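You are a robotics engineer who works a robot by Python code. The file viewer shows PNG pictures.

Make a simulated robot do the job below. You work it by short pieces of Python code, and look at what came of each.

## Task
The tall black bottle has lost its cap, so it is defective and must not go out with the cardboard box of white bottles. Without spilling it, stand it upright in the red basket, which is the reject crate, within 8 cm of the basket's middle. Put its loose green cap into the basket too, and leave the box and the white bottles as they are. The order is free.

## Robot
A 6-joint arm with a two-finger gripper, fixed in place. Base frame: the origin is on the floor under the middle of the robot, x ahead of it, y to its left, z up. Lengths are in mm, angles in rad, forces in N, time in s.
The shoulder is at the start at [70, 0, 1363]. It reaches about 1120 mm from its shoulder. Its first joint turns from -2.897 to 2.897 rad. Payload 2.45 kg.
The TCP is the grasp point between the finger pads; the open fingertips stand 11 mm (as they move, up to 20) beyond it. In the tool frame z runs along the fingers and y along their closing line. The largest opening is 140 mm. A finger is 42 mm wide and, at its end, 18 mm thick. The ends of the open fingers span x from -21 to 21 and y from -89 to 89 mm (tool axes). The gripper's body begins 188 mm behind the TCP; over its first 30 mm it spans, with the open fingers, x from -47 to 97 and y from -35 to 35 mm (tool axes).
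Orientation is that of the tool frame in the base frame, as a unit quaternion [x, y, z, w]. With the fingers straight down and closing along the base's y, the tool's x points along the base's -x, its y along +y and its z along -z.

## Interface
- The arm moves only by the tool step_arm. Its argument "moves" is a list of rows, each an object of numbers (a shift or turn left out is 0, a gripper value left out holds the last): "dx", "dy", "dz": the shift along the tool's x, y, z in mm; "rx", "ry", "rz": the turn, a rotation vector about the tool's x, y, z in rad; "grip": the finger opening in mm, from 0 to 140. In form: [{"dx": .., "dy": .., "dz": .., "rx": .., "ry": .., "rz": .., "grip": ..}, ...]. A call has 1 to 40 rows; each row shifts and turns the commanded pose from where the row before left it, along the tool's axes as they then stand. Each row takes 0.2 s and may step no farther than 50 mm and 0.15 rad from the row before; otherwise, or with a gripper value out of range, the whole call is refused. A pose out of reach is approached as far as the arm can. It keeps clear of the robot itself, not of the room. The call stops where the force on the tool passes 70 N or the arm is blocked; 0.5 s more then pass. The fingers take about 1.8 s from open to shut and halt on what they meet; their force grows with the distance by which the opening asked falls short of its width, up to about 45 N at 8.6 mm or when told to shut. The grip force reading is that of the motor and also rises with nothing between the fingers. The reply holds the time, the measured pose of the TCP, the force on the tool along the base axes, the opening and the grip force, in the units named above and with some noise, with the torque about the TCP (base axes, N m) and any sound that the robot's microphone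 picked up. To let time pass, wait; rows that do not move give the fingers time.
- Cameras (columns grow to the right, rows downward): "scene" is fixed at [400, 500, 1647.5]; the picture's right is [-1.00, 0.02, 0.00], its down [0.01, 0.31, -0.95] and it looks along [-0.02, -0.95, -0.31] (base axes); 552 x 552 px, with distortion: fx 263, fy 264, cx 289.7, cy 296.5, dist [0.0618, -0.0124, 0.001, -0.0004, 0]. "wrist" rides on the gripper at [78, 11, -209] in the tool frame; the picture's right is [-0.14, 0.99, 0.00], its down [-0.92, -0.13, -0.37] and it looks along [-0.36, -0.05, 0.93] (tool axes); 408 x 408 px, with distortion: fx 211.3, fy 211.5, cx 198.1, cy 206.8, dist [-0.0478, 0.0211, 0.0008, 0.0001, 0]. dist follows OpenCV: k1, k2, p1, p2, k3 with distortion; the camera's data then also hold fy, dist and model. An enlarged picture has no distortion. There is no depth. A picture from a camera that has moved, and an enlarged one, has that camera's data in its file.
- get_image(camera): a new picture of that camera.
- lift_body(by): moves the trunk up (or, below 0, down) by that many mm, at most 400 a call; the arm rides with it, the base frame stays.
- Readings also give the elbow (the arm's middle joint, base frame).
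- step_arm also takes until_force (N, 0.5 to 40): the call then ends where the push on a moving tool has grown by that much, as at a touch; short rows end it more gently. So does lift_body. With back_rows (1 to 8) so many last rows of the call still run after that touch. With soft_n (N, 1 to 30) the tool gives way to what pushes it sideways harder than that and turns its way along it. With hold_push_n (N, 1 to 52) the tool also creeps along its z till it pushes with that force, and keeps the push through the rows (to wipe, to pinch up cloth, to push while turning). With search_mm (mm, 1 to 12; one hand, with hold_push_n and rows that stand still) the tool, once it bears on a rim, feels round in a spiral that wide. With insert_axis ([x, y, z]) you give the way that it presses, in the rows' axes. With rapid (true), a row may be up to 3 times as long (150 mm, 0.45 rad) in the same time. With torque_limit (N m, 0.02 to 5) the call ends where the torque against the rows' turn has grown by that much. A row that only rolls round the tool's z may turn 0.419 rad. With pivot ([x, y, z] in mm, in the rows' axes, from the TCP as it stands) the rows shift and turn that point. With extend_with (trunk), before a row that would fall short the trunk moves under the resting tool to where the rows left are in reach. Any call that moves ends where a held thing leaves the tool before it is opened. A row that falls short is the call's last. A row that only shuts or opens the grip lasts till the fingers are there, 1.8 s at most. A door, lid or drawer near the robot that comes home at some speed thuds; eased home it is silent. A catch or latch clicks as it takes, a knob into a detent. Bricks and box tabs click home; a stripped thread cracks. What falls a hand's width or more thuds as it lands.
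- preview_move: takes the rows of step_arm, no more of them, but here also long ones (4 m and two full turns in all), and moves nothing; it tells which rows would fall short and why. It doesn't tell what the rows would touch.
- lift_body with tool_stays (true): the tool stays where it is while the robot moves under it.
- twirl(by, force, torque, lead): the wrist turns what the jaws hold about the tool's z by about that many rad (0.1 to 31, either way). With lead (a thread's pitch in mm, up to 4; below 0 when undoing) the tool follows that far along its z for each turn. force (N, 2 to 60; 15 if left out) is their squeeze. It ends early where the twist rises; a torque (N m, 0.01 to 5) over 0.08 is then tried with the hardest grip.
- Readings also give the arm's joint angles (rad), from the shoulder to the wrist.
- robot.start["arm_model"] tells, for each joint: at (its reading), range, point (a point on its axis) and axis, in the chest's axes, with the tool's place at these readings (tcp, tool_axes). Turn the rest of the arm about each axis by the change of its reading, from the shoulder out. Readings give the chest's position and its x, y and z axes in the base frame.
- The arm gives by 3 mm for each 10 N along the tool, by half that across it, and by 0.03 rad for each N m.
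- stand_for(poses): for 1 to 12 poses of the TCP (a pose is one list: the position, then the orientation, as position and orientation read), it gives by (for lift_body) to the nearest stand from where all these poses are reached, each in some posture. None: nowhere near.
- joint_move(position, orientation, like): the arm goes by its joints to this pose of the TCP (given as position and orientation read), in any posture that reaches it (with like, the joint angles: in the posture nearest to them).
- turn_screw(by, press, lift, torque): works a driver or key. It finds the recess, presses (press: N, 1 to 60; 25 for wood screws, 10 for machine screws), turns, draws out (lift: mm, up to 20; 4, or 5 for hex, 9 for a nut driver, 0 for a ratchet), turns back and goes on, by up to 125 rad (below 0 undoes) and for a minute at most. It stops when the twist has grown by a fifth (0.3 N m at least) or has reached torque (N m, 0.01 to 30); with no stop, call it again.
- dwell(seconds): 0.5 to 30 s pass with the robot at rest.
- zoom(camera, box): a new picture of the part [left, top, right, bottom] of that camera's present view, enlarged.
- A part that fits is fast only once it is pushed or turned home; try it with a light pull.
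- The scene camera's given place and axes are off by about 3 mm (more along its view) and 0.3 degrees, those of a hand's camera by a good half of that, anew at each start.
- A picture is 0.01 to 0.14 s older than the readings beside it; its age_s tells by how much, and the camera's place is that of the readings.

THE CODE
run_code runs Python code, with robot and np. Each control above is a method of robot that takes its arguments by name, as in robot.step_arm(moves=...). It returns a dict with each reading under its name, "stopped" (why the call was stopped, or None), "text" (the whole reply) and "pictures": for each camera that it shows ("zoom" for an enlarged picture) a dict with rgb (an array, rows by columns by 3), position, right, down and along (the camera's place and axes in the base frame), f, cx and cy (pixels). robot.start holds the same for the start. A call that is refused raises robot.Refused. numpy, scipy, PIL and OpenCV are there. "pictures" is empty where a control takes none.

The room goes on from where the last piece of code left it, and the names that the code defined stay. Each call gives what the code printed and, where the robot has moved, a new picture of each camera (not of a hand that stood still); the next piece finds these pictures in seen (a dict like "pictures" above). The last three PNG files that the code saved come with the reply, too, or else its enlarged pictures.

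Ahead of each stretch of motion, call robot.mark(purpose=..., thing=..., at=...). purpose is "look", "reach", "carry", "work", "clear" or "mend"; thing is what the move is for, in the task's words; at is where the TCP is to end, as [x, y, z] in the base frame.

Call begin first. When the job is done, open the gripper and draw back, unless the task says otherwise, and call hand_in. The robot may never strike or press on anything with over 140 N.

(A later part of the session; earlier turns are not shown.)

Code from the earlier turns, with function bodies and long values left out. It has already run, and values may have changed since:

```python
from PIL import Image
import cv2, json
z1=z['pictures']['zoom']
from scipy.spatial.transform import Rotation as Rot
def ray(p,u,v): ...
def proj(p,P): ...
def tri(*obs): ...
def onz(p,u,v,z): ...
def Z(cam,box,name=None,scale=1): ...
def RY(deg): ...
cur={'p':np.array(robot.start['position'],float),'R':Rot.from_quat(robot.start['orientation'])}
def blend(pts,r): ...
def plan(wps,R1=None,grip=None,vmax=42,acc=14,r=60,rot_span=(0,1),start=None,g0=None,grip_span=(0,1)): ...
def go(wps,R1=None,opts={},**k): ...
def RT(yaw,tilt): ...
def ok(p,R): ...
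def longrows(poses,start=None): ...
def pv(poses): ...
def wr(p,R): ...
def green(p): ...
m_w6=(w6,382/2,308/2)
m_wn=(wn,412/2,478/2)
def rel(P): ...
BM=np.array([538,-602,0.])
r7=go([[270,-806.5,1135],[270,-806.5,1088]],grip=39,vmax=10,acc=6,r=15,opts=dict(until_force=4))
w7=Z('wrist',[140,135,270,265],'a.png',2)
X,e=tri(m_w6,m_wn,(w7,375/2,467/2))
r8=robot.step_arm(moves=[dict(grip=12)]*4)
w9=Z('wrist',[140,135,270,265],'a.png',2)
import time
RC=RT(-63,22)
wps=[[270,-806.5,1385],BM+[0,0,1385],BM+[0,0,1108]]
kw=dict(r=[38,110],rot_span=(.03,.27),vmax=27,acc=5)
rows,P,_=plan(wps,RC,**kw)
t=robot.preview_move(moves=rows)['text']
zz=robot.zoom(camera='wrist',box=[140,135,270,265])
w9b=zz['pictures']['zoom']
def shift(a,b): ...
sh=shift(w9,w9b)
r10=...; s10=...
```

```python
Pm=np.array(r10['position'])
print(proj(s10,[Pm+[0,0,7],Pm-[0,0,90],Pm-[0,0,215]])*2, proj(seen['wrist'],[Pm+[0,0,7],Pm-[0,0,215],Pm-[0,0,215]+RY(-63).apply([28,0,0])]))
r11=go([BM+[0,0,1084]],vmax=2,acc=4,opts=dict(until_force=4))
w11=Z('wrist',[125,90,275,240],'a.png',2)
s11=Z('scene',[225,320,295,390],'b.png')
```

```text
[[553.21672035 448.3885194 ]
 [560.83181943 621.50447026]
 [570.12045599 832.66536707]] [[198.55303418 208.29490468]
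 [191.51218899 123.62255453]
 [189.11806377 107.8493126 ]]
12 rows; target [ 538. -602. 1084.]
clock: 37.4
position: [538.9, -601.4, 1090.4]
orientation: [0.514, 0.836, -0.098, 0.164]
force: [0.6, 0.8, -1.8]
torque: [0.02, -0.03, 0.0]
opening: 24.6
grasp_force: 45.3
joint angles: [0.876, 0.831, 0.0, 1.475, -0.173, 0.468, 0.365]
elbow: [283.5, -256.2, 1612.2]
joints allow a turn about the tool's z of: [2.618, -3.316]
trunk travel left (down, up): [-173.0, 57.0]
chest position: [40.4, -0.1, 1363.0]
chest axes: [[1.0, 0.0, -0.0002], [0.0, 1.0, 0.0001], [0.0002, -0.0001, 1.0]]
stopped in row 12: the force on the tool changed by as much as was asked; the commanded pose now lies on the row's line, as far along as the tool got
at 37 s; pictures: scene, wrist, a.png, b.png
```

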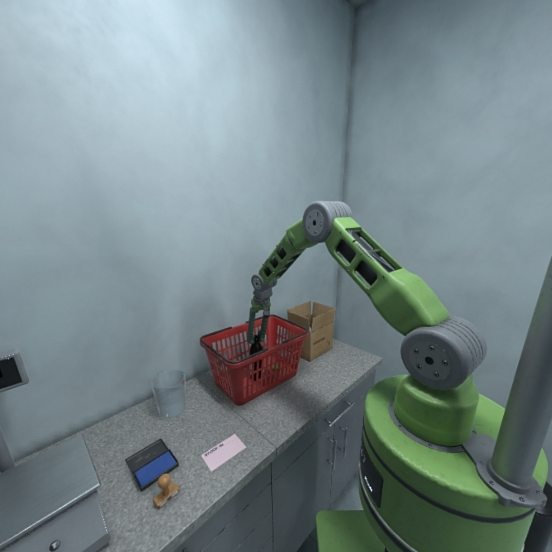

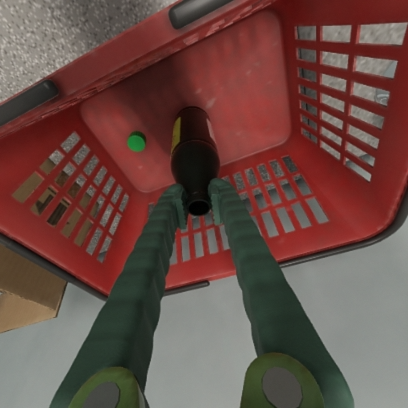

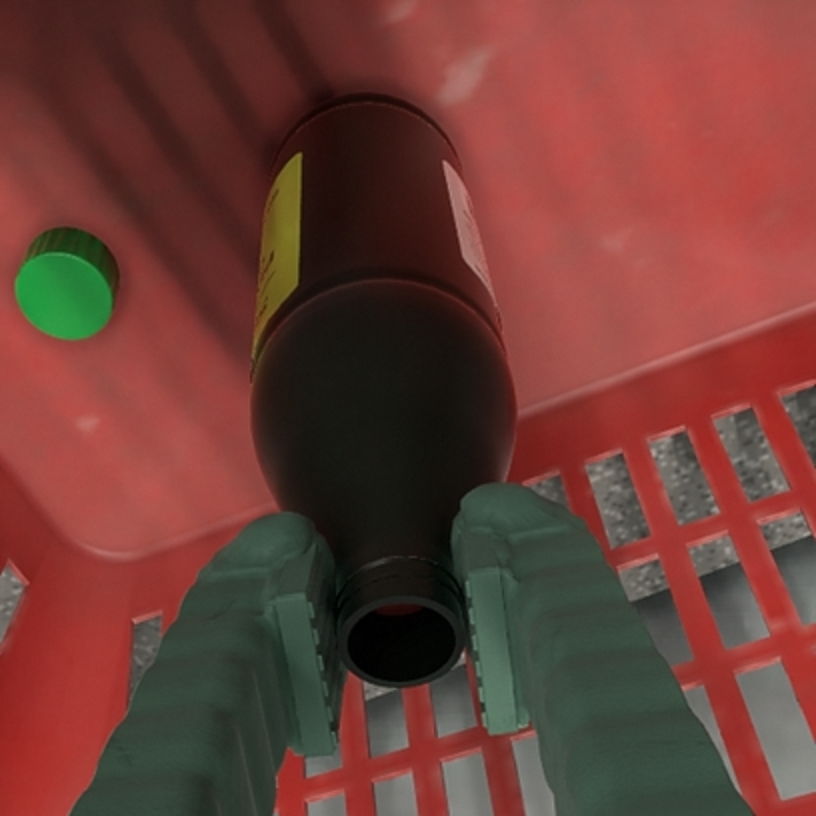

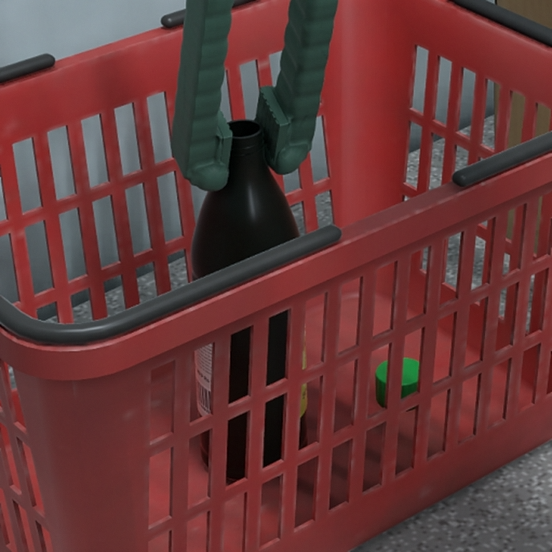

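```python
end=BM+[0,0,1270]+RY(-63).apply([70,0,0])
robot.mark(purpose='clear',thing='tall black bottle',at=[float(x) for x in end])
r12=robot.step_arm(moves=[dict(grip=62)]);print(r12['text'])
if r12['opening']>50:
    r13=go([cur['p']+[0,0,70],end],vmax=32,acc=10,r=40)
    w13=Z('wrist',[100,50,300,250],'a.png',2)
    s13=Z('scene',[195,280,345,430],'b.png',2)
```

```text
clock: 38.5
position: [539.0, -601.4, 1090.4]
orientation: [0.514, 0.836, -0.098, 0.164]
force: [0.4, -0.6, -0.2]
mean force: [-0.16, 0.0, -0.28]
torque: [0.01, 0.05, 0.04]
opening: 61.8
grasp_force: 0.1
joint angles: [0.876, 0.831, 0.0, 1.473, -0.173, 0.468, 0.365]
elbow: [283.5, -256.2, 1612.2]
joints allow a turn about the tool's z of: [2.618, -3.316]
trunk travel left (down, up): [-173.0, 57.0]
chest position: [40.2, -0.0, 1363.0]
chest axes: [[1.0, 0.0, 0.0], [0.0, 1.0, 0.0], [0.0, 0.0, 1.0]]
9 rows; target [ 506.2 -539.6 1270. ]
clock: 40.8
position: [505.7, -539.8, 1268.3]
orientation: [0.512, 0.837, -0.1, 0.162]
force: [-0.2, 0.2, 0.6]
torque: [0.03, 0.0, -0.01]
opening: 61.8
grasp_force: 0.0
joint angles: [0.848, 0.466, 0.0, 1.611, -0.147, 0.698, 0.347]
elbow: [216.0, -166.2, 1716.0]
joints allow a turn about the tool's z of: [2.618, -3.316]
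trunk travel left (down, up): [-173.0, 57.0]
chest position: [40.3, -0.0, 1363.0]
chest axes: [[1.0, 0.0, -0.0001], [0.0, 1.0, 0.0], [0.0001, 0.0, 1.0]]
at 41 s; pictures: scene, wrist, a.png, b.png
```

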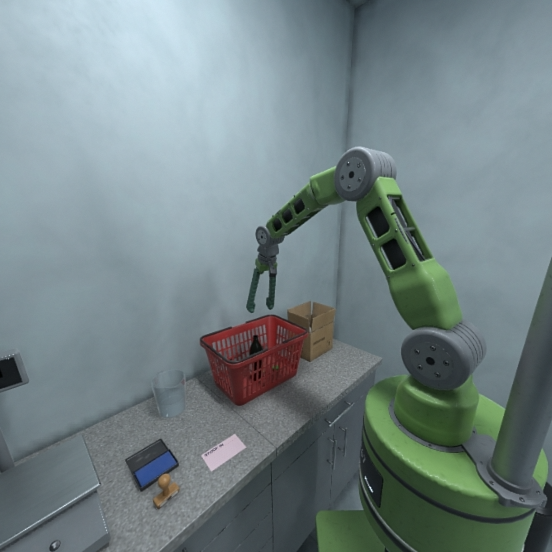

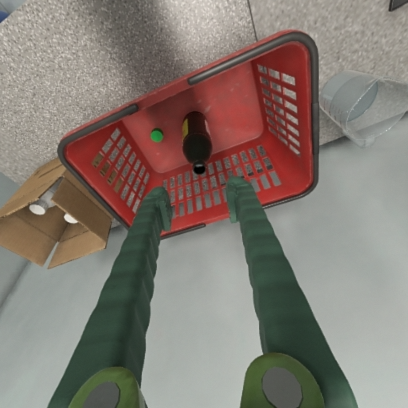

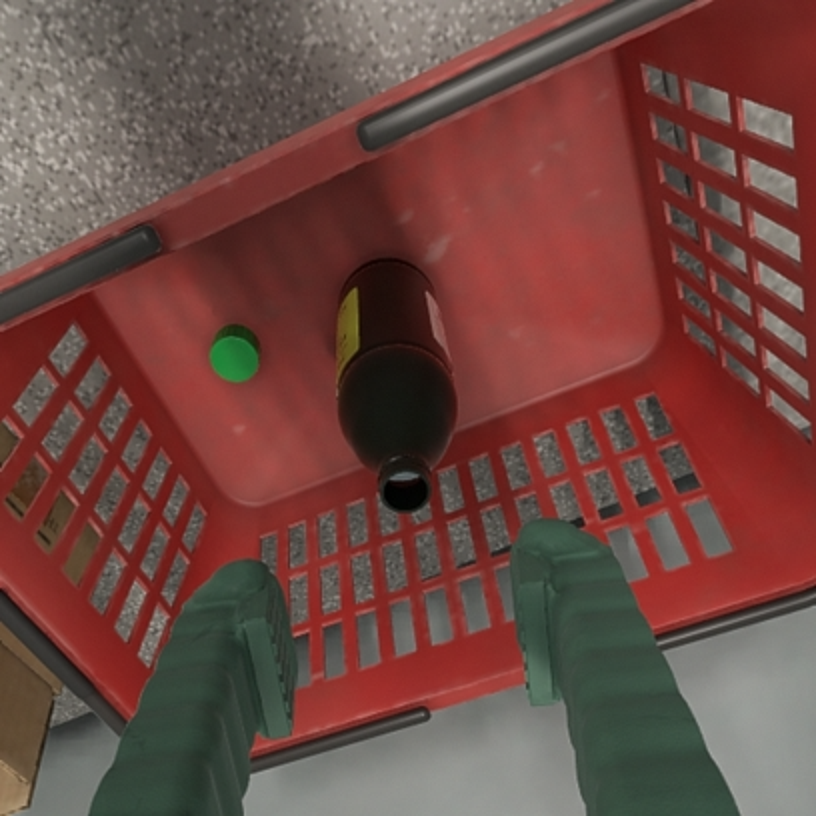

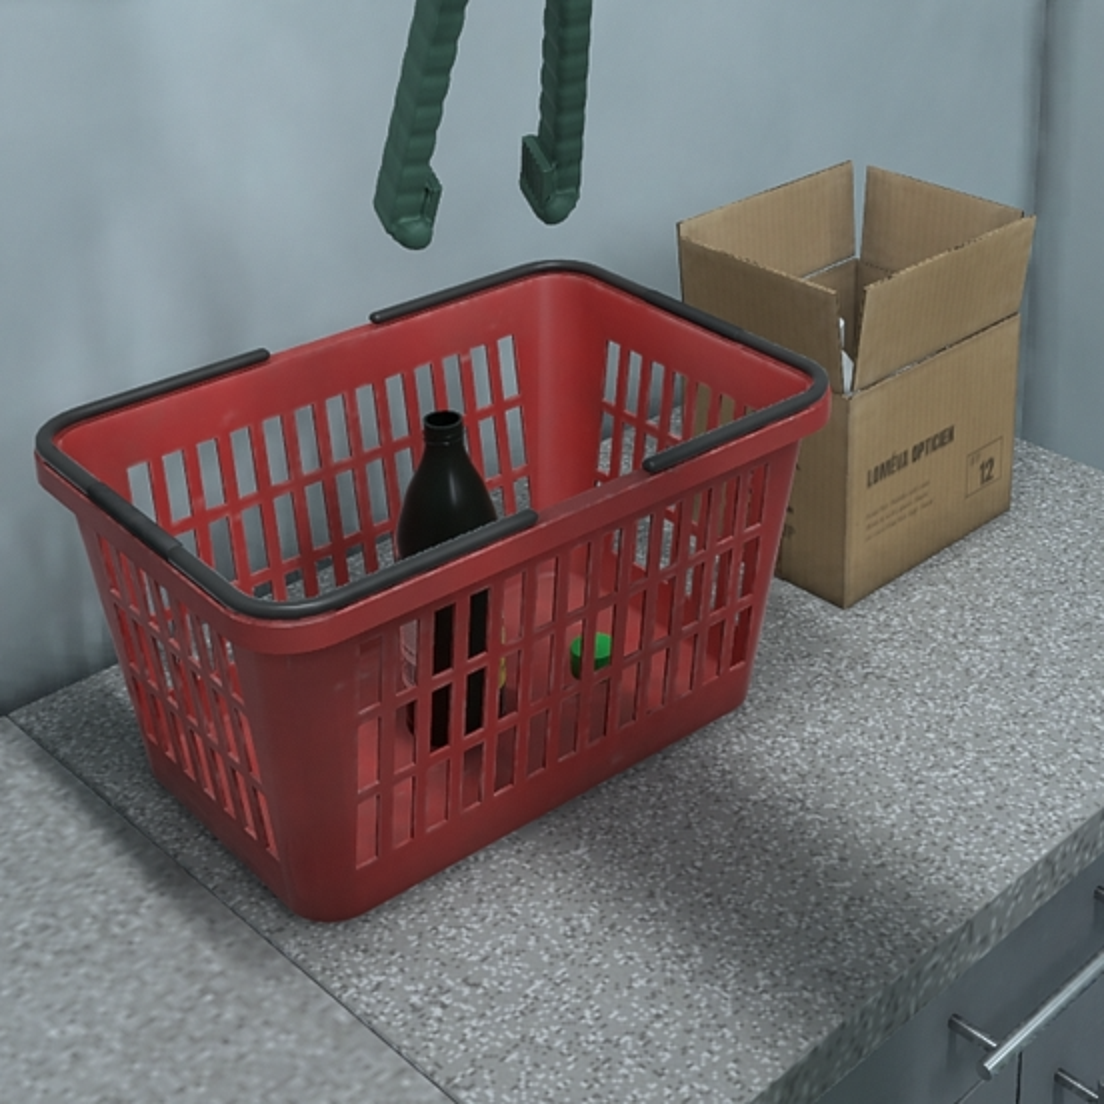

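```python
H=[tri((s13,a[0]/2,a[1]/2),(w13,b[0]/2,b[1]/2))[0] for a,b in [((650,465),(150,238)),((531,516),(368,133)),((376,318),(424,715)),((265,354),(655,642))]]
mid=np.mean(H,0);mo=tri((s13,443/2,418/2),(w13,405/2,491/2))[0]
print(mid,mo,np.linalg.norm((mid-mo)[:2]))
e1=Z('scene',[265,285,355,375]);Image.fromarray(np.hstack([z1['rgb'],e1['rgb']])).save('a.png')
e2=Z('wrist',[0,150,125,275],'b.png',2)
print(proj(e2,[[201.3,-882.4,1030.6]])*2)
```

```text
[ 533.875 -580.925 1120.75 ] [ 537.4 -597.9 1103.5] 17.33713499976281
[[250.5969469  391.69411673]]
at 41 s; pictures: a.png, b.png
```

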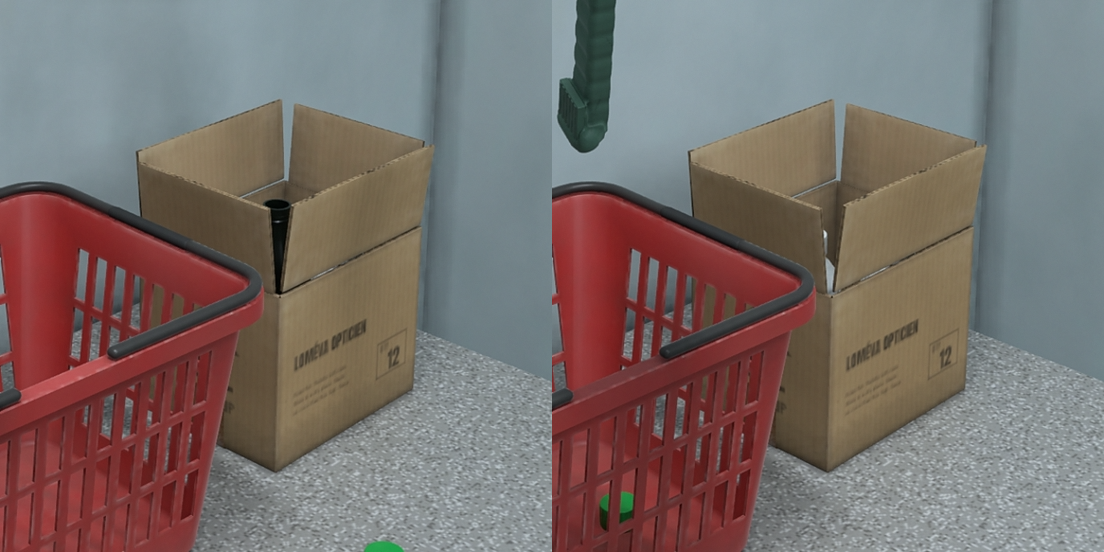

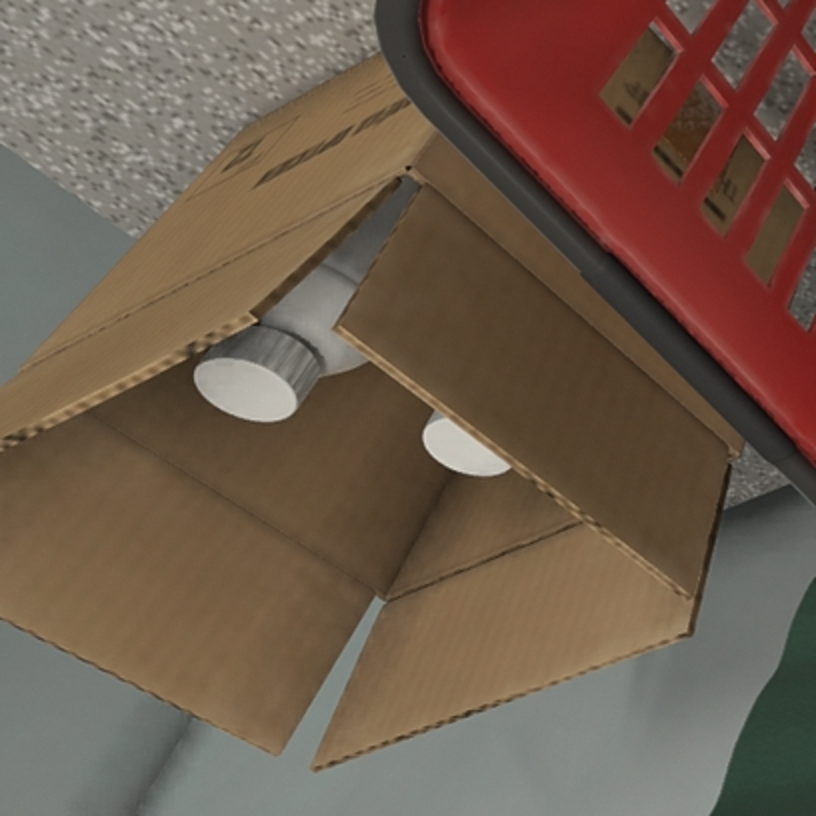

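Request:
hand_in()

```text
Handed in.
```

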